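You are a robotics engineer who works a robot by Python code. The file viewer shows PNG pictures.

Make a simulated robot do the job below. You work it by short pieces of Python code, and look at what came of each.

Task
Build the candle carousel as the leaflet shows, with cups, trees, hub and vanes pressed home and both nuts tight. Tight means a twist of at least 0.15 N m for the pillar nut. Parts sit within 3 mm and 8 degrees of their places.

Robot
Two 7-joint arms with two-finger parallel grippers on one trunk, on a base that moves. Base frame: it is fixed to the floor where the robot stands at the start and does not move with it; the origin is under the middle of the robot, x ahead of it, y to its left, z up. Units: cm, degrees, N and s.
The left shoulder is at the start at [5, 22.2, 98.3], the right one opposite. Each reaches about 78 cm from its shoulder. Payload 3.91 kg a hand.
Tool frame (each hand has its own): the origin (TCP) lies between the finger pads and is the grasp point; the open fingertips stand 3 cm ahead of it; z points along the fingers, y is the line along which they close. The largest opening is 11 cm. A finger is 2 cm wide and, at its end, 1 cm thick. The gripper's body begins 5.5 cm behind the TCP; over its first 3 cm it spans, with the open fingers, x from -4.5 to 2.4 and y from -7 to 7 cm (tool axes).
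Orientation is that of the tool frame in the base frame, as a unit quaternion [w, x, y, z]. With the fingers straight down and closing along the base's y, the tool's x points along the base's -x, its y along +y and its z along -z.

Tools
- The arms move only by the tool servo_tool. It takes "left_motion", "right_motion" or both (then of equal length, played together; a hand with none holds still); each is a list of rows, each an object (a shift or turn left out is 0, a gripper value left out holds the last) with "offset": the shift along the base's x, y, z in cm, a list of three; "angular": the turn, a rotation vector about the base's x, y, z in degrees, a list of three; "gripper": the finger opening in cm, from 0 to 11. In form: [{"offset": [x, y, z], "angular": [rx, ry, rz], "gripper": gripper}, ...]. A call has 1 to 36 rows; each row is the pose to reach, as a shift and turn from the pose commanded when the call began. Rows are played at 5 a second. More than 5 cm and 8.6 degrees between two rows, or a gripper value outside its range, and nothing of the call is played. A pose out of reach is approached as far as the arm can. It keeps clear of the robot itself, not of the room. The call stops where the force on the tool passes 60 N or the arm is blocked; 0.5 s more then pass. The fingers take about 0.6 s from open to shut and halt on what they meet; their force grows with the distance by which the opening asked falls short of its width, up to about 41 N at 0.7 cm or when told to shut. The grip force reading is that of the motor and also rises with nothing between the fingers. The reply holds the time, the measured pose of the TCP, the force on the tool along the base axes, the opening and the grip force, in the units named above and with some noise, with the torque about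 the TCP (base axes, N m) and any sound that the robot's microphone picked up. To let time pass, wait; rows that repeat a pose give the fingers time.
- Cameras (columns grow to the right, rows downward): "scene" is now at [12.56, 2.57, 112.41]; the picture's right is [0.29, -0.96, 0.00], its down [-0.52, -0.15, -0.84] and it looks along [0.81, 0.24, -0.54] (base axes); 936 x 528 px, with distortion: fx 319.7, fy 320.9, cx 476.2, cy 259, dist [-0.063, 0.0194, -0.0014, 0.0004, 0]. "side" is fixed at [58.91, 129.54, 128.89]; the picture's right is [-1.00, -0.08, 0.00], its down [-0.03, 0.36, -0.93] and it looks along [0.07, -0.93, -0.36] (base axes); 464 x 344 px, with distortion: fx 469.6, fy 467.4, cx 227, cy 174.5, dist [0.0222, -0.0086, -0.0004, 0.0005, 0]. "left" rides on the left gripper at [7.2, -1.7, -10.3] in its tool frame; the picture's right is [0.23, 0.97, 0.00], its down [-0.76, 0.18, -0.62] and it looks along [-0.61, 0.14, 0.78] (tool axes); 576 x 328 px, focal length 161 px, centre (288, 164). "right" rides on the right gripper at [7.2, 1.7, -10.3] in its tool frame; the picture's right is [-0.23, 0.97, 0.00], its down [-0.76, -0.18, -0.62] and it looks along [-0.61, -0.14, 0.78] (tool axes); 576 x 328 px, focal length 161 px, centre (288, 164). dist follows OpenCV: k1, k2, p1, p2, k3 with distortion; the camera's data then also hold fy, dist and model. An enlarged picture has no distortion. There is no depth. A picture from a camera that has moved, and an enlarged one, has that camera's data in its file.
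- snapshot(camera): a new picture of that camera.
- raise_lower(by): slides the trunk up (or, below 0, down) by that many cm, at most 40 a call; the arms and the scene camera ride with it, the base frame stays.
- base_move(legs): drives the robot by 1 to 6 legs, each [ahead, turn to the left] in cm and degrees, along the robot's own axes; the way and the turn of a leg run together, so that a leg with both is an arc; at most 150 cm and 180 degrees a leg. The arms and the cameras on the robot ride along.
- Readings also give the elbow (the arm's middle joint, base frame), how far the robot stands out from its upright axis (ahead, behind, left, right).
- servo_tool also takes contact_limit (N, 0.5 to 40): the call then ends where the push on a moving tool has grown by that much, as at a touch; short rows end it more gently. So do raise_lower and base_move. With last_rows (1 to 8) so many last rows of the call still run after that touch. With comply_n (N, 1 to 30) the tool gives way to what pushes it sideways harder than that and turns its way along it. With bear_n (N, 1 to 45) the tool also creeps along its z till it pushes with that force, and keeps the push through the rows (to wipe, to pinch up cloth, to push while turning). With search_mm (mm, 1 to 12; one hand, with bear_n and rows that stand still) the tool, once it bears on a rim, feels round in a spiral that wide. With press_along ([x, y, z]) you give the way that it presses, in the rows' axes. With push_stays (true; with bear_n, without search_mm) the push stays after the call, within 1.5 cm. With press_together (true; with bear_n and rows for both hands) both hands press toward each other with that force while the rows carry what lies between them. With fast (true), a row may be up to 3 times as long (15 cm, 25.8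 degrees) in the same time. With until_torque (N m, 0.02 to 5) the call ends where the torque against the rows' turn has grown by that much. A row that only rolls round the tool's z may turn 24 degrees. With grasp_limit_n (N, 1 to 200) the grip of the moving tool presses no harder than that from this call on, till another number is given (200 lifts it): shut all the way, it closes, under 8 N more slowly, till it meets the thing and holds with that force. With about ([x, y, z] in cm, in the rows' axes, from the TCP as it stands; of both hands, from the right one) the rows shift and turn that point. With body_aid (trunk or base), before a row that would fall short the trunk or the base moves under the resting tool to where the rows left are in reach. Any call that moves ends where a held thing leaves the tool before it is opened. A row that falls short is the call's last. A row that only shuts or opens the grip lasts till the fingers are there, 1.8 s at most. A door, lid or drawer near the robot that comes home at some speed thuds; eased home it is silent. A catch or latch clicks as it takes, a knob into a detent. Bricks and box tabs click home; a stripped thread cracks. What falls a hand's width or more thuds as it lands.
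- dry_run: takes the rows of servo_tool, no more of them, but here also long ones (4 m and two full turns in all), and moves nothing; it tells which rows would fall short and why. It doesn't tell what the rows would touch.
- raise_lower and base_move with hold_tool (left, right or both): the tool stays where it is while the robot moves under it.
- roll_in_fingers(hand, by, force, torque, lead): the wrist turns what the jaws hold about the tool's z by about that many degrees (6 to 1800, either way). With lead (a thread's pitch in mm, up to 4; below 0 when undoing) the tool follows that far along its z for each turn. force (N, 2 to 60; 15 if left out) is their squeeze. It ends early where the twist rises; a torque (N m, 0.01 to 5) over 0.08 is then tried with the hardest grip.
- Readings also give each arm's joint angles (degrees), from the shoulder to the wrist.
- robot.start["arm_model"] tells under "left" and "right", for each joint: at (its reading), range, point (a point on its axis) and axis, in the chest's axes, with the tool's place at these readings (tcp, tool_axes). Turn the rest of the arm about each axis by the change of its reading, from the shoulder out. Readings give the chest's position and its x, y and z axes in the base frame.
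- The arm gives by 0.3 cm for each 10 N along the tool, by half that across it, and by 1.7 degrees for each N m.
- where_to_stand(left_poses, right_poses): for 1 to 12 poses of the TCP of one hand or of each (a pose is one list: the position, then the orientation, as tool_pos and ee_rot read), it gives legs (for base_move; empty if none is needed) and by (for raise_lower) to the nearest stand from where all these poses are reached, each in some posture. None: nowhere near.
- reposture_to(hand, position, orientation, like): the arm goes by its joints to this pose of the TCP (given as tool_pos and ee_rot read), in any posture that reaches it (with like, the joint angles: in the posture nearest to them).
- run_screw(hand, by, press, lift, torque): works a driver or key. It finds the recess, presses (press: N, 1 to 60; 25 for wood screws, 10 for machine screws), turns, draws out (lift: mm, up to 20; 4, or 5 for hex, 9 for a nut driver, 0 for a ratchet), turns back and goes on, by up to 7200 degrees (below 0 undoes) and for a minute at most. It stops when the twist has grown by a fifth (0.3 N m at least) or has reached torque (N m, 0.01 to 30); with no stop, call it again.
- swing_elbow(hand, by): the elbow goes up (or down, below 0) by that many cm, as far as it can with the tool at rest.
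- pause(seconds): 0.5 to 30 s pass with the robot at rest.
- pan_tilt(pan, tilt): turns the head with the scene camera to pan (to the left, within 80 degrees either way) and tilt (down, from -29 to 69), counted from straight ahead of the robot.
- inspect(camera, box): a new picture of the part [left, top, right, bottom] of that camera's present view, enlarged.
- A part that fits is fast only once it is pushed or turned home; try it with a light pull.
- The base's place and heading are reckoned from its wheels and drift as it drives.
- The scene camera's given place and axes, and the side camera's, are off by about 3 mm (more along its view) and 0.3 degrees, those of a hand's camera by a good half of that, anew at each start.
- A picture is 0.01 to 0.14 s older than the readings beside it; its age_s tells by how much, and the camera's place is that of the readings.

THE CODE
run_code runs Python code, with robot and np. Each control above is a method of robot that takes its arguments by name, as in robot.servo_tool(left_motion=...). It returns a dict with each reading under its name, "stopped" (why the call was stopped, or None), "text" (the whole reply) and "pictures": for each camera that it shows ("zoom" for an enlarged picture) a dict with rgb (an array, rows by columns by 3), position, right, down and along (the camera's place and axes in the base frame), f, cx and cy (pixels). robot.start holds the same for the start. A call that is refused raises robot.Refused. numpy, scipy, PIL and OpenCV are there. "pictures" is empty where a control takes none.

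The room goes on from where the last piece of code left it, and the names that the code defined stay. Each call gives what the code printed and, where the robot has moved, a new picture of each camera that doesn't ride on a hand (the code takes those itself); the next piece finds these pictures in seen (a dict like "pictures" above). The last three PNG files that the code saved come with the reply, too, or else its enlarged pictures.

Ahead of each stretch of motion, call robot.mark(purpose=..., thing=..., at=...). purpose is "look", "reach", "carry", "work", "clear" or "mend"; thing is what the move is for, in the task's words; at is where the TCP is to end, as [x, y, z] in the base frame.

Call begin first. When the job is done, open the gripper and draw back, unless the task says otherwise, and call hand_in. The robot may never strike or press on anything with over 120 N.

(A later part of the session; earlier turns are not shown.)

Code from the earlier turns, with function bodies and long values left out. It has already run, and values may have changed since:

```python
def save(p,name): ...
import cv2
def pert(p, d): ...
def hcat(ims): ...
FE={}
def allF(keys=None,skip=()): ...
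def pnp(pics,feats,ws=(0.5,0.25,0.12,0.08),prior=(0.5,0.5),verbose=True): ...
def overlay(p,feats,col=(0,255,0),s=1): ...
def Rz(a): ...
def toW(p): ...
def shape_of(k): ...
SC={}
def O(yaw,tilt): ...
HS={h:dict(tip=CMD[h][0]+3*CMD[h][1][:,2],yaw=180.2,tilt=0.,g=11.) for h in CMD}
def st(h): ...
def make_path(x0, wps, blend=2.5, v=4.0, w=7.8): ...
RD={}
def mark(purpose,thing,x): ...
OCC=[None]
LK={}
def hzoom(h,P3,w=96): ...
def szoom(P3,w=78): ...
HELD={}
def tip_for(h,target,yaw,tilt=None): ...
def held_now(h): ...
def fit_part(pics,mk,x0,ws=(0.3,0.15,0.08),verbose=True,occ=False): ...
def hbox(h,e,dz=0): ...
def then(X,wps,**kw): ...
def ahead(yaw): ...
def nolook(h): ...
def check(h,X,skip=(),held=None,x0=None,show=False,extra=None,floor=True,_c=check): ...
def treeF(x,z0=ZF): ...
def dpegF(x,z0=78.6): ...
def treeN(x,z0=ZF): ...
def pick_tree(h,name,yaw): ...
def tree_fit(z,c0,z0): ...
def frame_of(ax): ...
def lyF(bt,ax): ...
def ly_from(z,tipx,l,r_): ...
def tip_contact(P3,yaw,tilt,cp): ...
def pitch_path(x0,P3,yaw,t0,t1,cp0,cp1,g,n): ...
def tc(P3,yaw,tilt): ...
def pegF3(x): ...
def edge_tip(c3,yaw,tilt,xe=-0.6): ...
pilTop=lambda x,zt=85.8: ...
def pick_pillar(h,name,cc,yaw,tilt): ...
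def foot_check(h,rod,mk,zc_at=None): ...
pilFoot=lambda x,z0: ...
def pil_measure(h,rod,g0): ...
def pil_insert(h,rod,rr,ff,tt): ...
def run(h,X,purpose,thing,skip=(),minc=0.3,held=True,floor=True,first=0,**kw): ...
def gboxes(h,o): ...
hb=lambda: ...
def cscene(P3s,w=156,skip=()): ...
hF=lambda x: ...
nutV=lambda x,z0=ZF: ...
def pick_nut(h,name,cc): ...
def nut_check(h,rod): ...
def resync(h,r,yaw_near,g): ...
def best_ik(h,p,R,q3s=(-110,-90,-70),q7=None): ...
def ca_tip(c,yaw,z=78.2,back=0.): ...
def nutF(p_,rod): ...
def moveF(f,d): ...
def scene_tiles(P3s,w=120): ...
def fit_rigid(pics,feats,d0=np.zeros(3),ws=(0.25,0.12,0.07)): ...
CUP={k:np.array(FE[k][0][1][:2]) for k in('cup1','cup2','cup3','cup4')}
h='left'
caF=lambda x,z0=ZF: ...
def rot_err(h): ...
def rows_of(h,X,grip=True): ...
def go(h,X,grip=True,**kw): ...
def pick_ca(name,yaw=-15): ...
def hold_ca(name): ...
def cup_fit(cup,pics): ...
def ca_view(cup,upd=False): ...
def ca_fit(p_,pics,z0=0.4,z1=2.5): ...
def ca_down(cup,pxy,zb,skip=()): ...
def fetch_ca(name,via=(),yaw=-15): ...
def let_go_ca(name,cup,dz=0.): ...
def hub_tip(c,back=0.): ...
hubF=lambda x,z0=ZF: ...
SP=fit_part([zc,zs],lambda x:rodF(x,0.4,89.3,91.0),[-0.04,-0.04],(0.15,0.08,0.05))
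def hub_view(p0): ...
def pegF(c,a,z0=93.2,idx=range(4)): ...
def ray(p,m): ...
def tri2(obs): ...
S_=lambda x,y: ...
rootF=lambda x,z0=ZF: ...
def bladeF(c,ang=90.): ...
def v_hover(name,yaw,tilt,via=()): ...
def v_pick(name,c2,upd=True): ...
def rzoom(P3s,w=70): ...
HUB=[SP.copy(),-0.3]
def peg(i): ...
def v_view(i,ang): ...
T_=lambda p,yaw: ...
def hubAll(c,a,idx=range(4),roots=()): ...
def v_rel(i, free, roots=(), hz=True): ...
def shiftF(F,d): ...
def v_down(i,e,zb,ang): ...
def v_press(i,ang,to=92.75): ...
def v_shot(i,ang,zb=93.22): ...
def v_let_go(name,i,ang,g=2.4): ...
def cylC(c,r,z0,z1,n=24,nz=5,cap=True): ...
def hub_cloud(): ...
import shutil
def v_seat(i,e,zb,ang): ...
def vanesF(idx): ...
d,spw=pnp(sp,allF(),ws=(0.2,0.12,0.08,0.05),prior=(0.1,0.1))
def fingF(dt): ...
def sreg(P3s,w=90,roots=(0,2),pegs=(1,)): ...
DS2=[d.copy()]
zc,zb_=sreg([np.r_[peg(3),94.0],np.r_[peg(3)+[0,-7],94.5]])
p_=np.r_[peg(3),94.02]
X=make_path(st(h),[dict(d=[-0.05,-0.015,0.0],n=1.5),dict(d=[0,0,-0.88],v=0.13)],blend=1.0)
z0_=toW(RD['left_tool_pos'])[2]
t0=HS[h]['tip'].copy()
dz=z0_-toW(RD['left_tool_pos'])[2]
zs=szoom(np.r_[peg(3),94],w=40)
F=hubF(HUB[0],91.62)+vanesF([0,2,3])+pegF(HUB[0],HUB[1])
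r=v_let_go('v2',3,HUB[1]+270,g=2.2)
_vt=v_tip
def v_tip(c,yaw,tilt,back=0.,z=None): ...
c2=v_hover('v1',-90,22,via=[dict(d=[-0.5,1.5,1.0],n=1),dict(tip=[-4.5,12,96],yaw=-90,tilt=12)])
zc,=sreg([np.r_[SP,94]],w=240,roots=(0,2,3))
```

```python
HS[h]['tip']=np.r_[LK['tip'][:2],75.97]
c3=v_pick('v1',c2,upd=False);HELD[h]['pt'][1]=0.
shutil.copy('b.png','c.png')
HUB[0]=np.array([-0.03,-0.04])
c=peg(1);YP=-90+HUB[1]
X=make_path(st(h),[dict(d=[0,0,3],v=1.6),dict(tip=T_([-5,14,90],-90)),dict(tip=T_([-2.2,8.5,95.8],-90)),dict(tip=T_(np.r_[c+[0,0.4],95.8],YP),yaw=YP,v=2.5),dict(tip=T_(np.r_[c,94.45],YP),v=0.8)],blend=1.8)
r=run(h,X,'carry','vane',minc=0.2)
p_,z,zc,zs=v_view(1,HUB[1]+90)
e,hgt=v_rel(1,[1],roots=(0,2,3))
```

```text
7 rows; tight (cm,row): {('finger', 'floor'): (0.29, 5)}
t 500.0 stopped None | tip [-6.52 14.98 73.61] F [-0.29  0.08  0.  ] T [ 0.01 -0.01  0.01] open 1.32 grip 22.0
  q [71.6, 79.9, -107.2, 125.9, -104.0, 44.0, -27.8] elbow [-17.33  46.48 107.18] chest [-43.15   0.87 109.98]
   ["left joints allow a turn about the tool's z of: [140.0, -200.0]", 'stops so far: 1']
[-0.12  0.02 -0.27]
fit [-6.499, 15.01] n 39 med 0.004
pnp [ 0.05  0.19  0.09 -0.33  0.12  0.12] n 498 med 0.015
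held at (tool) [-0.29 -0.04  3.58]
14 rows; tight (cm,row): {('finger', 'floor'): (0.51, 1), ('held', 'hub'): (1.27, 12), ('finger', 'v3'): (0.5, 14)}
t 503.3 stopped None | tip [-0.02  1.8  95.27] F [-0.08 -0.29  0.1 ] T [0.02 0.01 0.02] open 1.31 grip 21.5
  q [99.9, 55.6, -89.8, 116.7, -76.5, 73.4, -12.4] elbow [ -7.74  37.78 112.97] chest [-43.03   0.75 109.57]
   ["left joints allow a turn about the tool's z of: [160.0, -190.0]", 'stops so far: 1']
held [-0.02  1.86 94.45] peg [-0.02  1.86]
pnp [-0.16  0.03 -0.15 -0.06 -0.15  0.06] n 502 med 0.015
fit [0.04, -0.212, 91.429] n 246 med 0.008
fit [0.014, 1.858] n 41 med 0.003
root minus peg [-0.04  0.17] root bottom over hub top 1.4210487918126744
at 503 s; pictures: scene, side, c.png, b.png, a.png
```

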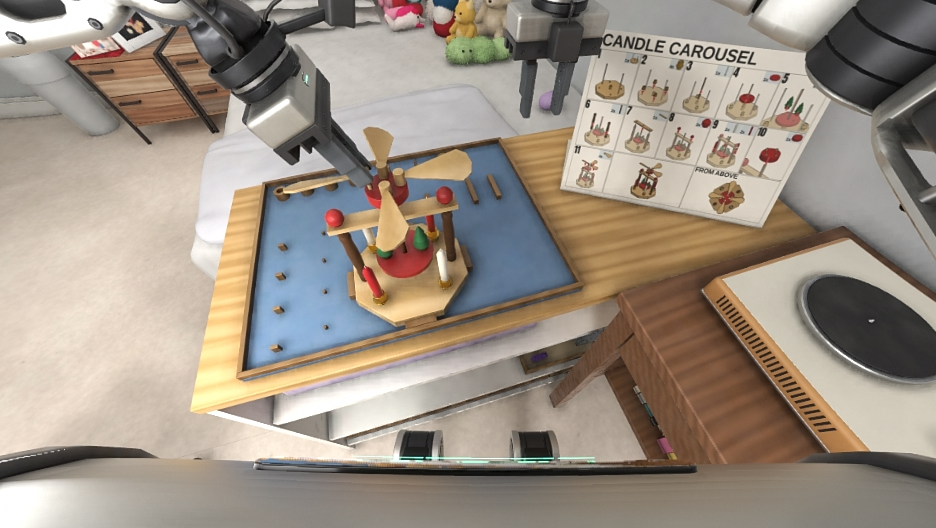

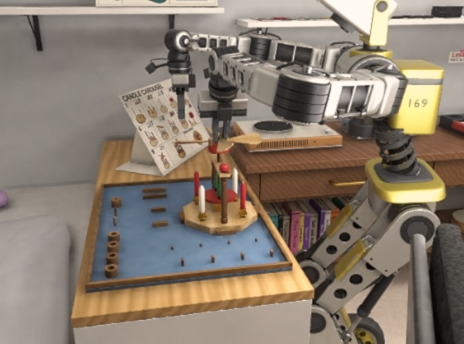

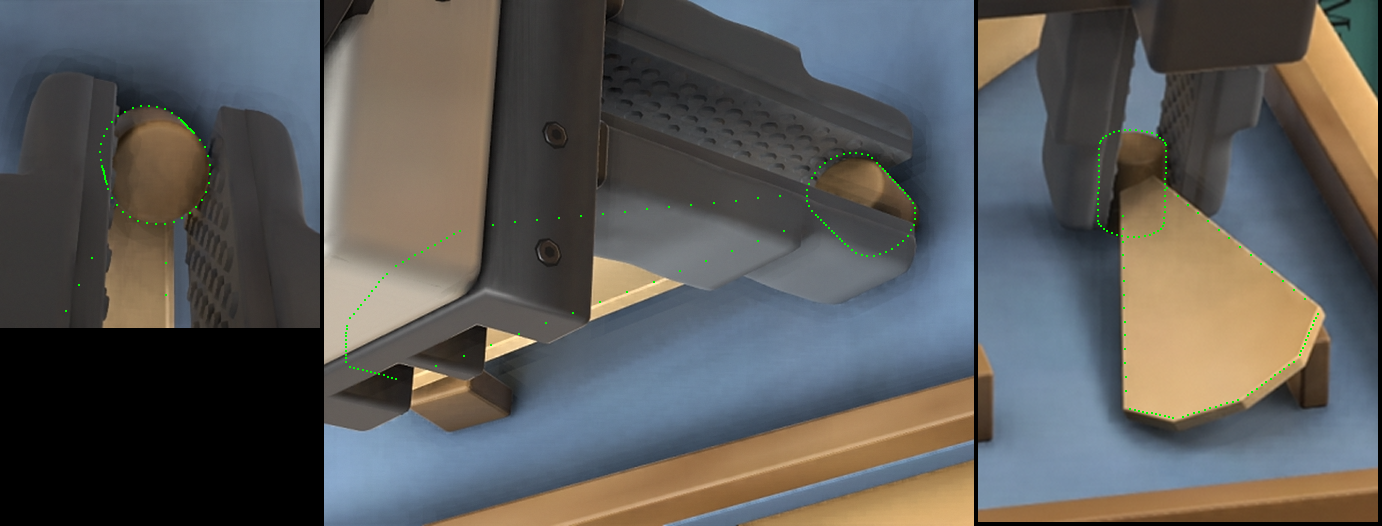

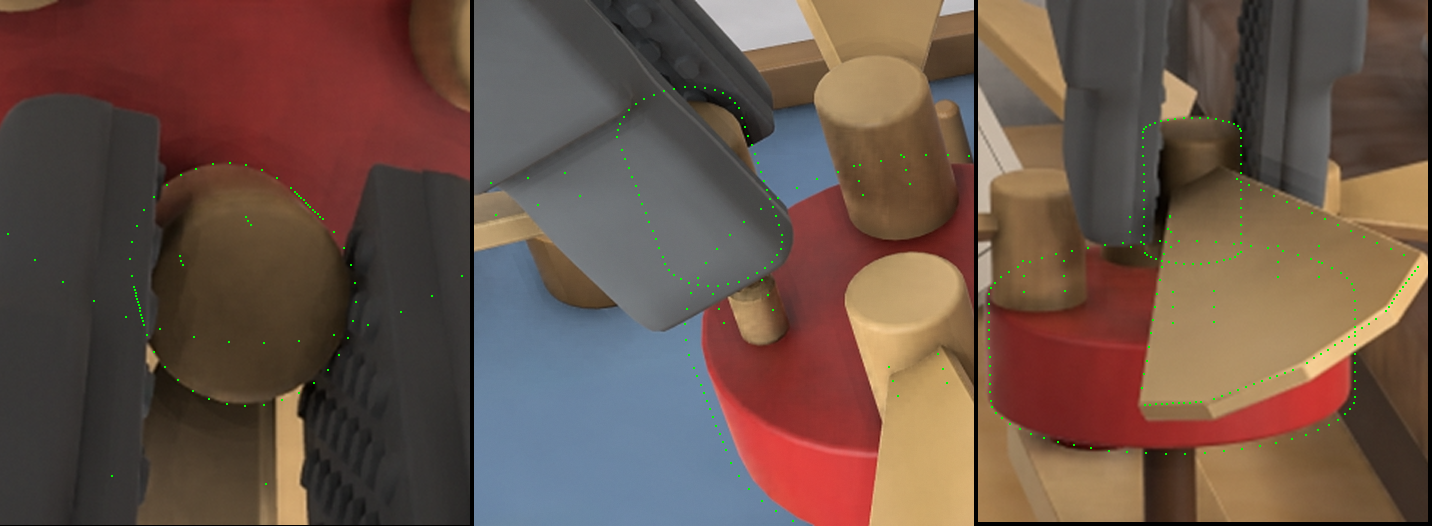

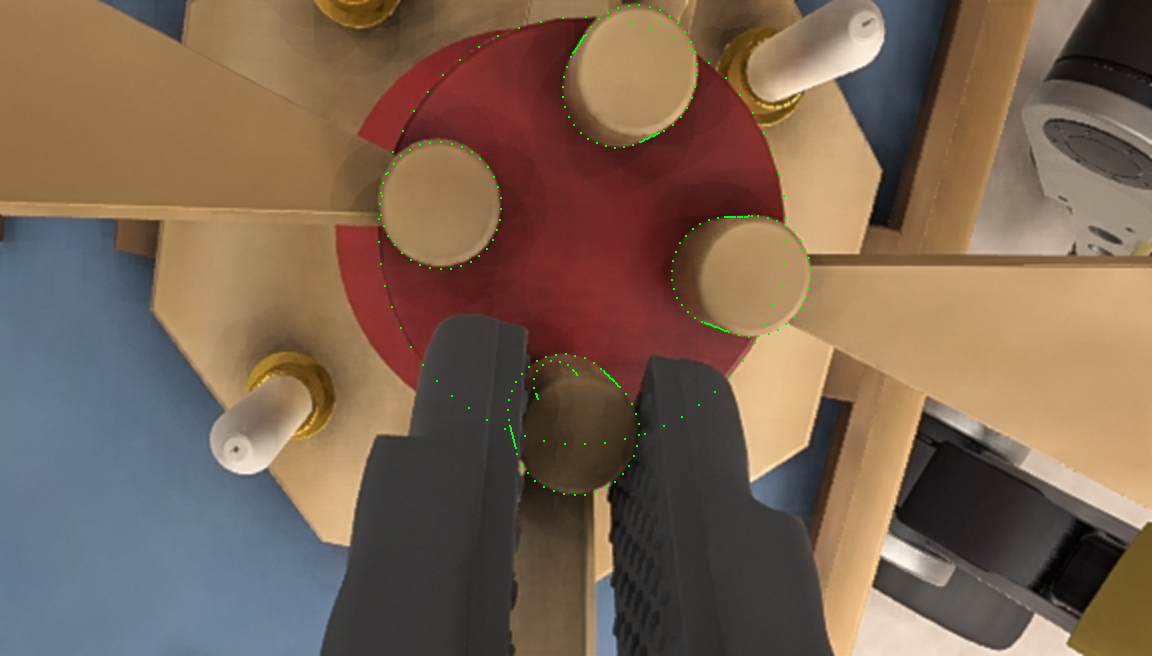

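```python
nolook(h);p_=held_now(h);occ=OCC[0]
z=hzoom(h,np.r_[(p_[:2]+HUB[0])/2,93.6],w=150)
OCC[0]=occ[:4]+(hbox(h,[0.75,0.75,0.95],0.9),)
F0=hubF([0,0],91.62)[:1]+sum([rootF(1.9*ahead(90*i)[:2],93.22)[:1]+[('circ',np.r_[1.9*ahead(90*i)[:2],93.22],0.7,'near')] for i in(0,2,3)],[])
z['_f']=cv2.GaussianBlur(z['rgb'].astype(np.float32),(0,0),0.7)
dr=fit_rigid([z],shiftF(F0,np.array([0,0,91.43-91.62])),[0.04,-0.21,-0.3],ws=(0.12,0.07,0.05))
pg=dr[:2]+1.9*ahead(dr[2]+90)[:2];print('hand cam: root minus peg',np.array([0.014,1.858])-pg,'angle',dr[2])
OCC[0]=None
zc,=sreg([np.r_[peg(1),94.3]],w=70,roots=(),pegs=())
pgs=fit_part([zc],lambda x:[('cyl',[peg(1)[0],x[1]],0.3,93.3,93.8)],peg(1)-[0,0.08],(0.15,0.08))
F=rootF(np.r_[peg(1)+[-0.02,0.07]],94.6)+[('cyl',[peg(1)[0],pgs[1]],0.3,93.3,93.8)]+hubF([HUB[0][0],pgs[1]-1.9],91.62)+bladeF(np.r_[peg(1)+[-0.02,0.07],94.6],90)
save(overlay(zc,F,s=1.5),'b.png')
```

```text
rigid [0.047, -0.219, -0.852] n 92 med 0.007
hand cam: root minus peg [-0.06  0.18] angle -0.8515117293765448
pnp [ 0.02  0.25  0.02 -0.35  0.05 -0.01] n 595 med 0.017
fit [0.255, 1.872] n 9 med 0.002
at 503 s; pictures: b.png
```

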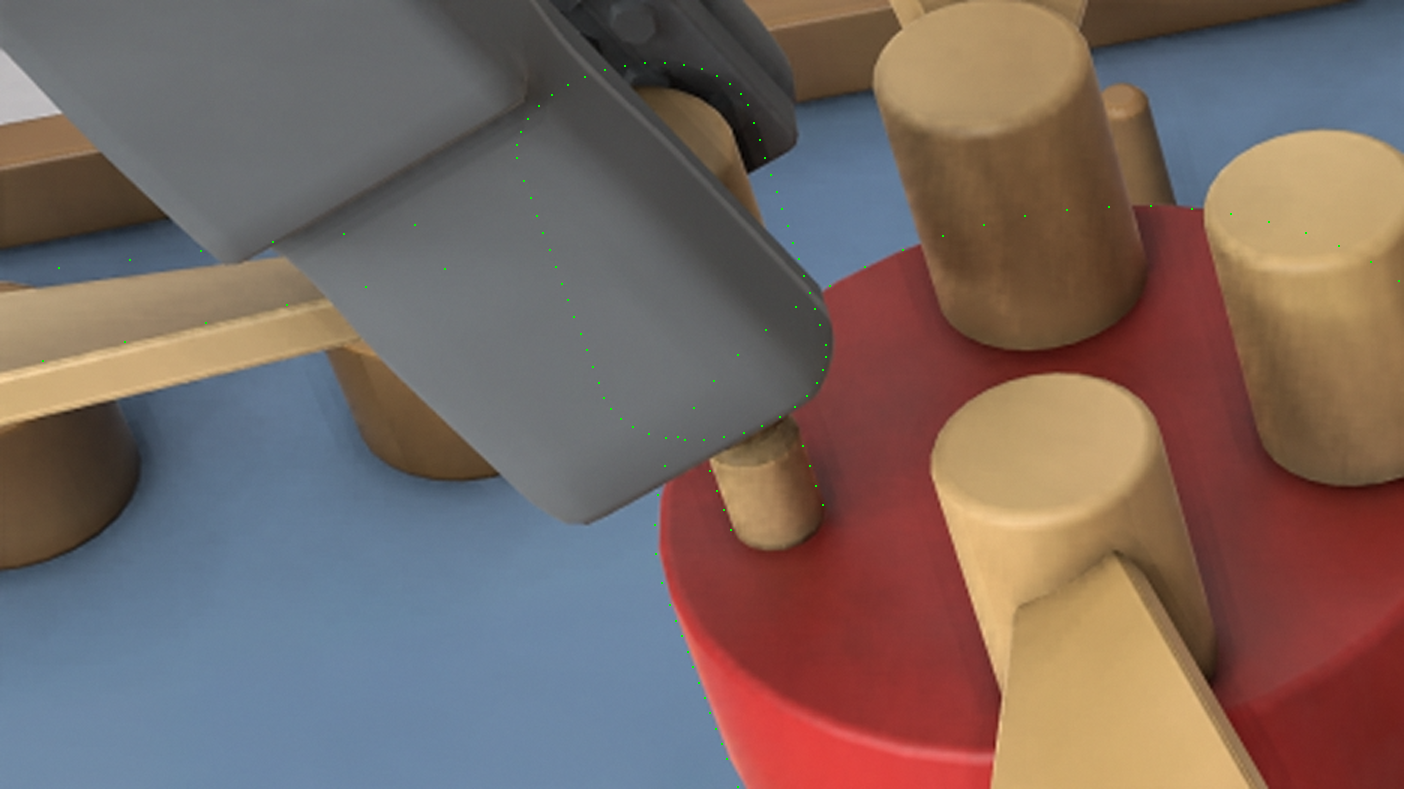

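```python
HUB[0]=np.array([-0.03,-0.11]);HUB[1]=-0.6
def v_down(i,e,zb,ang):
    h='left';HS[h]['tip']=HS[h]['tip']+(np.r_[peg(i)+e,zb]-held_now(h));nolook(h)
    X=make_path(st(h),[dict(d=[-e[0],-e[1],-(zb-94.3)],n=2),dict(d=[0,0,-(94.3-93.06)],v=0.15)],blend=1.0)
    z0_=toW(RD['left_tool_pos'])[2];t0=HS[h]['tip'].copy()
    mark('carry','vane',X[-1]);r=go(h,X,contact_limit=6);dz=z0_-toW(RD['left_tool_pos'])[2];print('went down',dz,'bottom',zb-dz)
    if r['stopped']:HS[h]['tip']=t0+[-e[0],-e[1],-dz-0.05]
    return r,zb-dz
r=v_seat(1,[-0.05,0.19],94.52,HUB[1]+90)
```

```text
t 505.8 stopped None | tip [-0.07  1.54 94.06] F [-0.41  1.56  3.7 ] T [ 0.02  0.   -0.04] open 1.31 grip 21.5
  q [98.4, 55.4, -90.5, 116.9, -78.2, 71.9, -12.3] elbow [ -7.67  37.7  112.44] chest [-43.06   0.76 109.58]
   ["left joints allow a turn about the tool's z of: [160.0, -190.0]", 'heard: snap', 'stops so far: 1']
went down 1.210000000000008 bottom 93.30999999999999
pnp [-0.01  0.18  0.01 -0.32  0.04  0.1 ] n 512 med 0.015
at 506 s; pictures: scene, side, b.png
```

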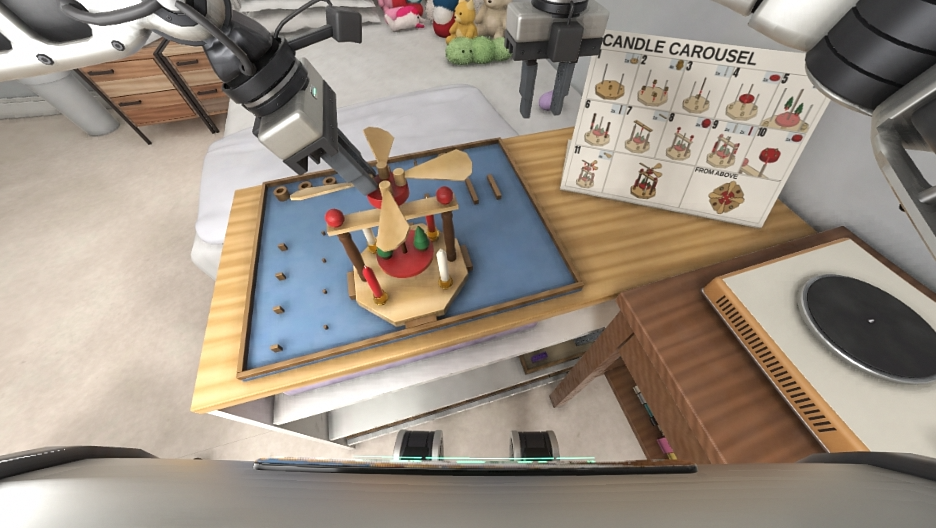

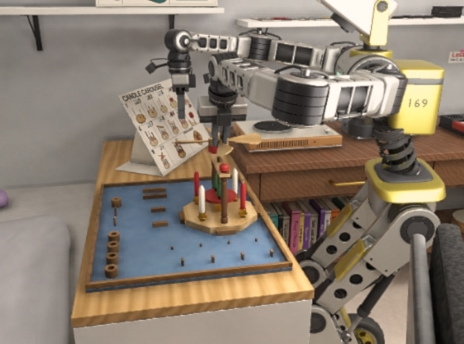

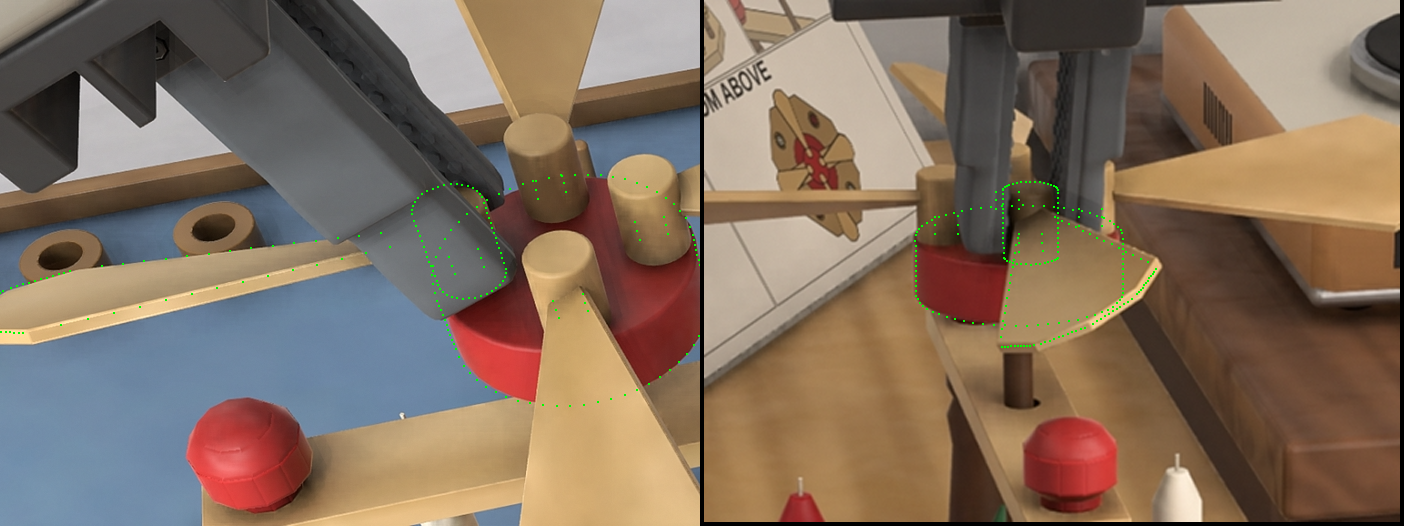

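```python
nolook(h);dz=max(0,93.2-held_now(h)[2])
SC['v1']=shape_of('v')@Rz(HUB[1]).T+np.r_[peg(1),93.22];HELD.pop(h,None)
x=st(h);x[2]+=dz;x[1]+=0.04;x[5]=2.3
X=then(np.array([x]),[dict(d=-O(x[3],x[4])[:,2]*3.0,v=1.6),dict(tip=[2,16,106],g=4.5,tilt=15,v=3.5)],blend=1.8)
r=run(h,X,'clear','vane',skip=('v1',),minc=0.05)
r2=robot.pause(seconds=1.0)
```

```text
10 rows; tight (cm,row): {('finger', 'v3'): (0.2, 1)}
t 508.5 stopped None | tip [  1.99  15.86 106.1 ] F [ 0.23  0.46 -0.1 ] T [ 0.03  0.   -0.02] open 4.48 grip 0.1
  q [109.8, 68.9, -80.3, 107.2, -65.6, 101.0, -28.3] elbow [-12.85  42.85 114.82] chest [-43.1    0.86 110.33]
   ["left joints allow a turn about the tool's z of: [140.0, -200.0]", 'stops so far: 1']
at 509 s; pictures: scene, side
```

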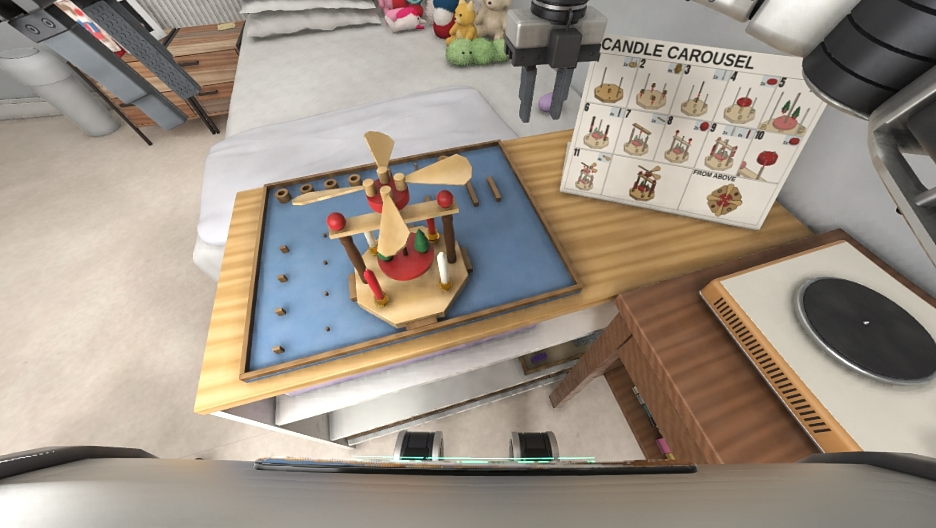

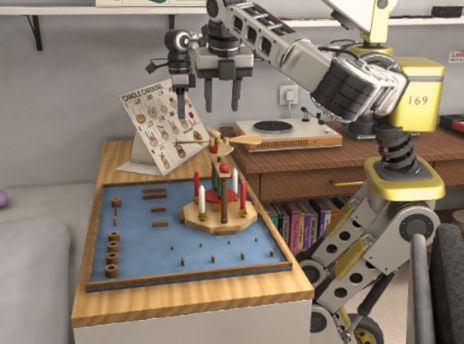

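```python
OCC[0]=None;HUB[0]=np.array([-0.04,-0.05]);HUB[1]=-0.5
def allModel():
    F=vanesF([0,1,2,3])+hubF(HUB[0],91.62)+nutV([-0.09,7.46],88.6)+nutV([-0.1,-7.54],88.6)+FE['disc']
    for k in CUP:F+=FE[k]+[('cyl',CUP[k],0.7,77.8,83.4),('circ',np.r_[CUP[k],84.4],0.3,'all')]
    for a in(90,270):F+=[('circ',np.r_[SP+2.9*ahead(a-0.5)[:2],84.6],0.08,'all')]
    return F
F=allModel()
s1=szoom(np.r_[0,0,92.5],w=115);s2=szoom(np.r_[0,0,80.5],w=100)
save(hcat([overlay(s1,F,s=1.7),overlay(s2,F,s=1.7)]),'a.png')
zc,=sreg([np.r_[0,0,87]],w=330,roots=(0,1,2,3),pegs=())
save(overlay(zc,F,s=1.5),'b.png')
nolook('left');z=hzoom('left',np.r_[0,0,90],w=260);save(cv2.resize(z['rgb'],None,fx=2,fy=2,interpolation=cv2.INTER_CUBIC),'c.png')
```

```text
pnp [ 0.11  0.08  0.09 -0.12  0.15  0.03] n 1755 med 0.016
at 509 s; pictures: a.png, b.png, c.png
```

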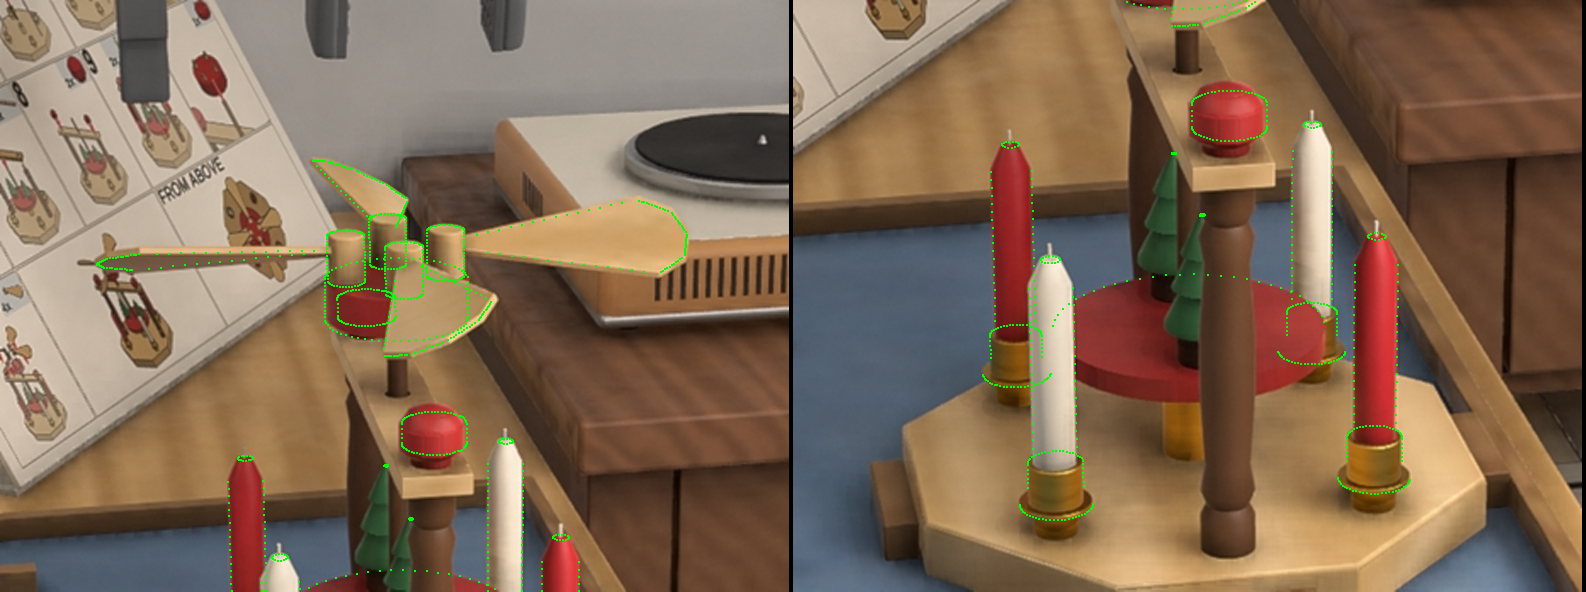

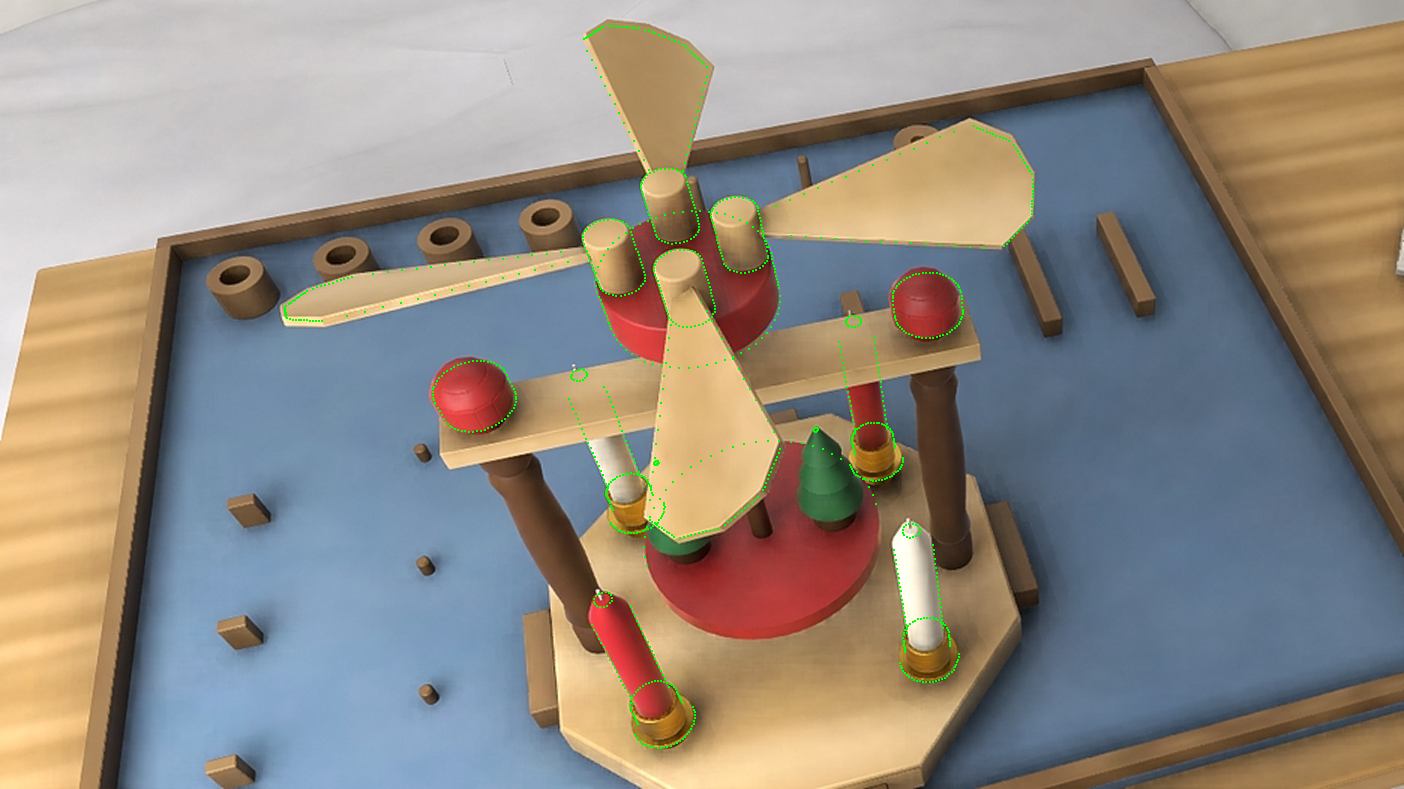

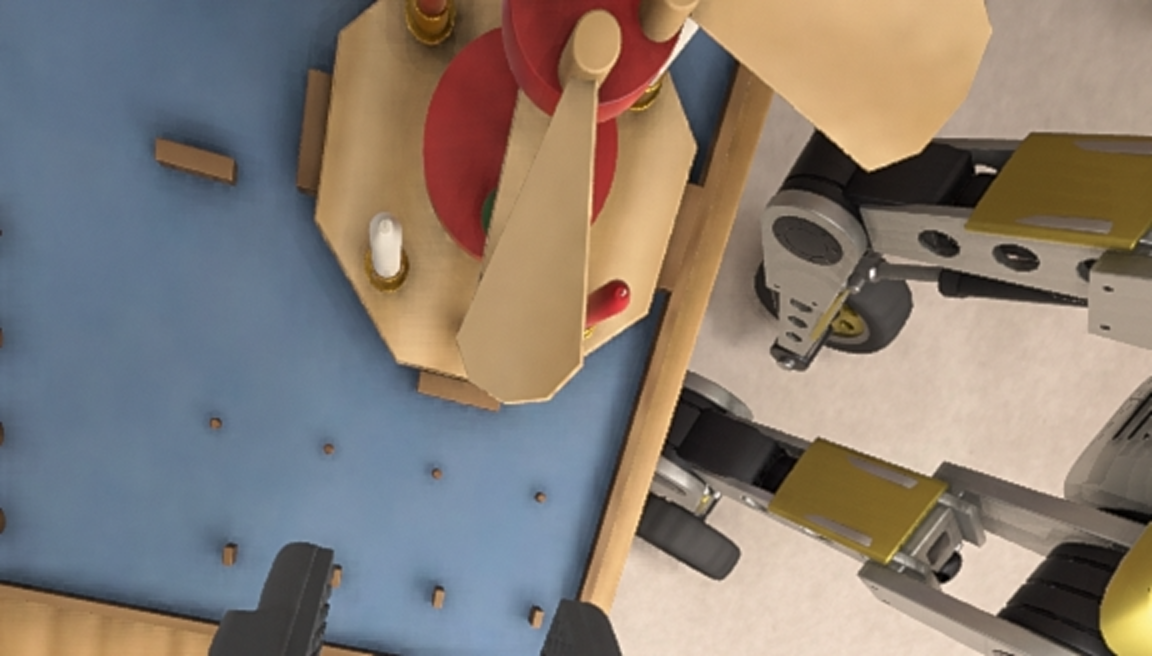

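Request:
hand_in()

```text
Handed in.
```

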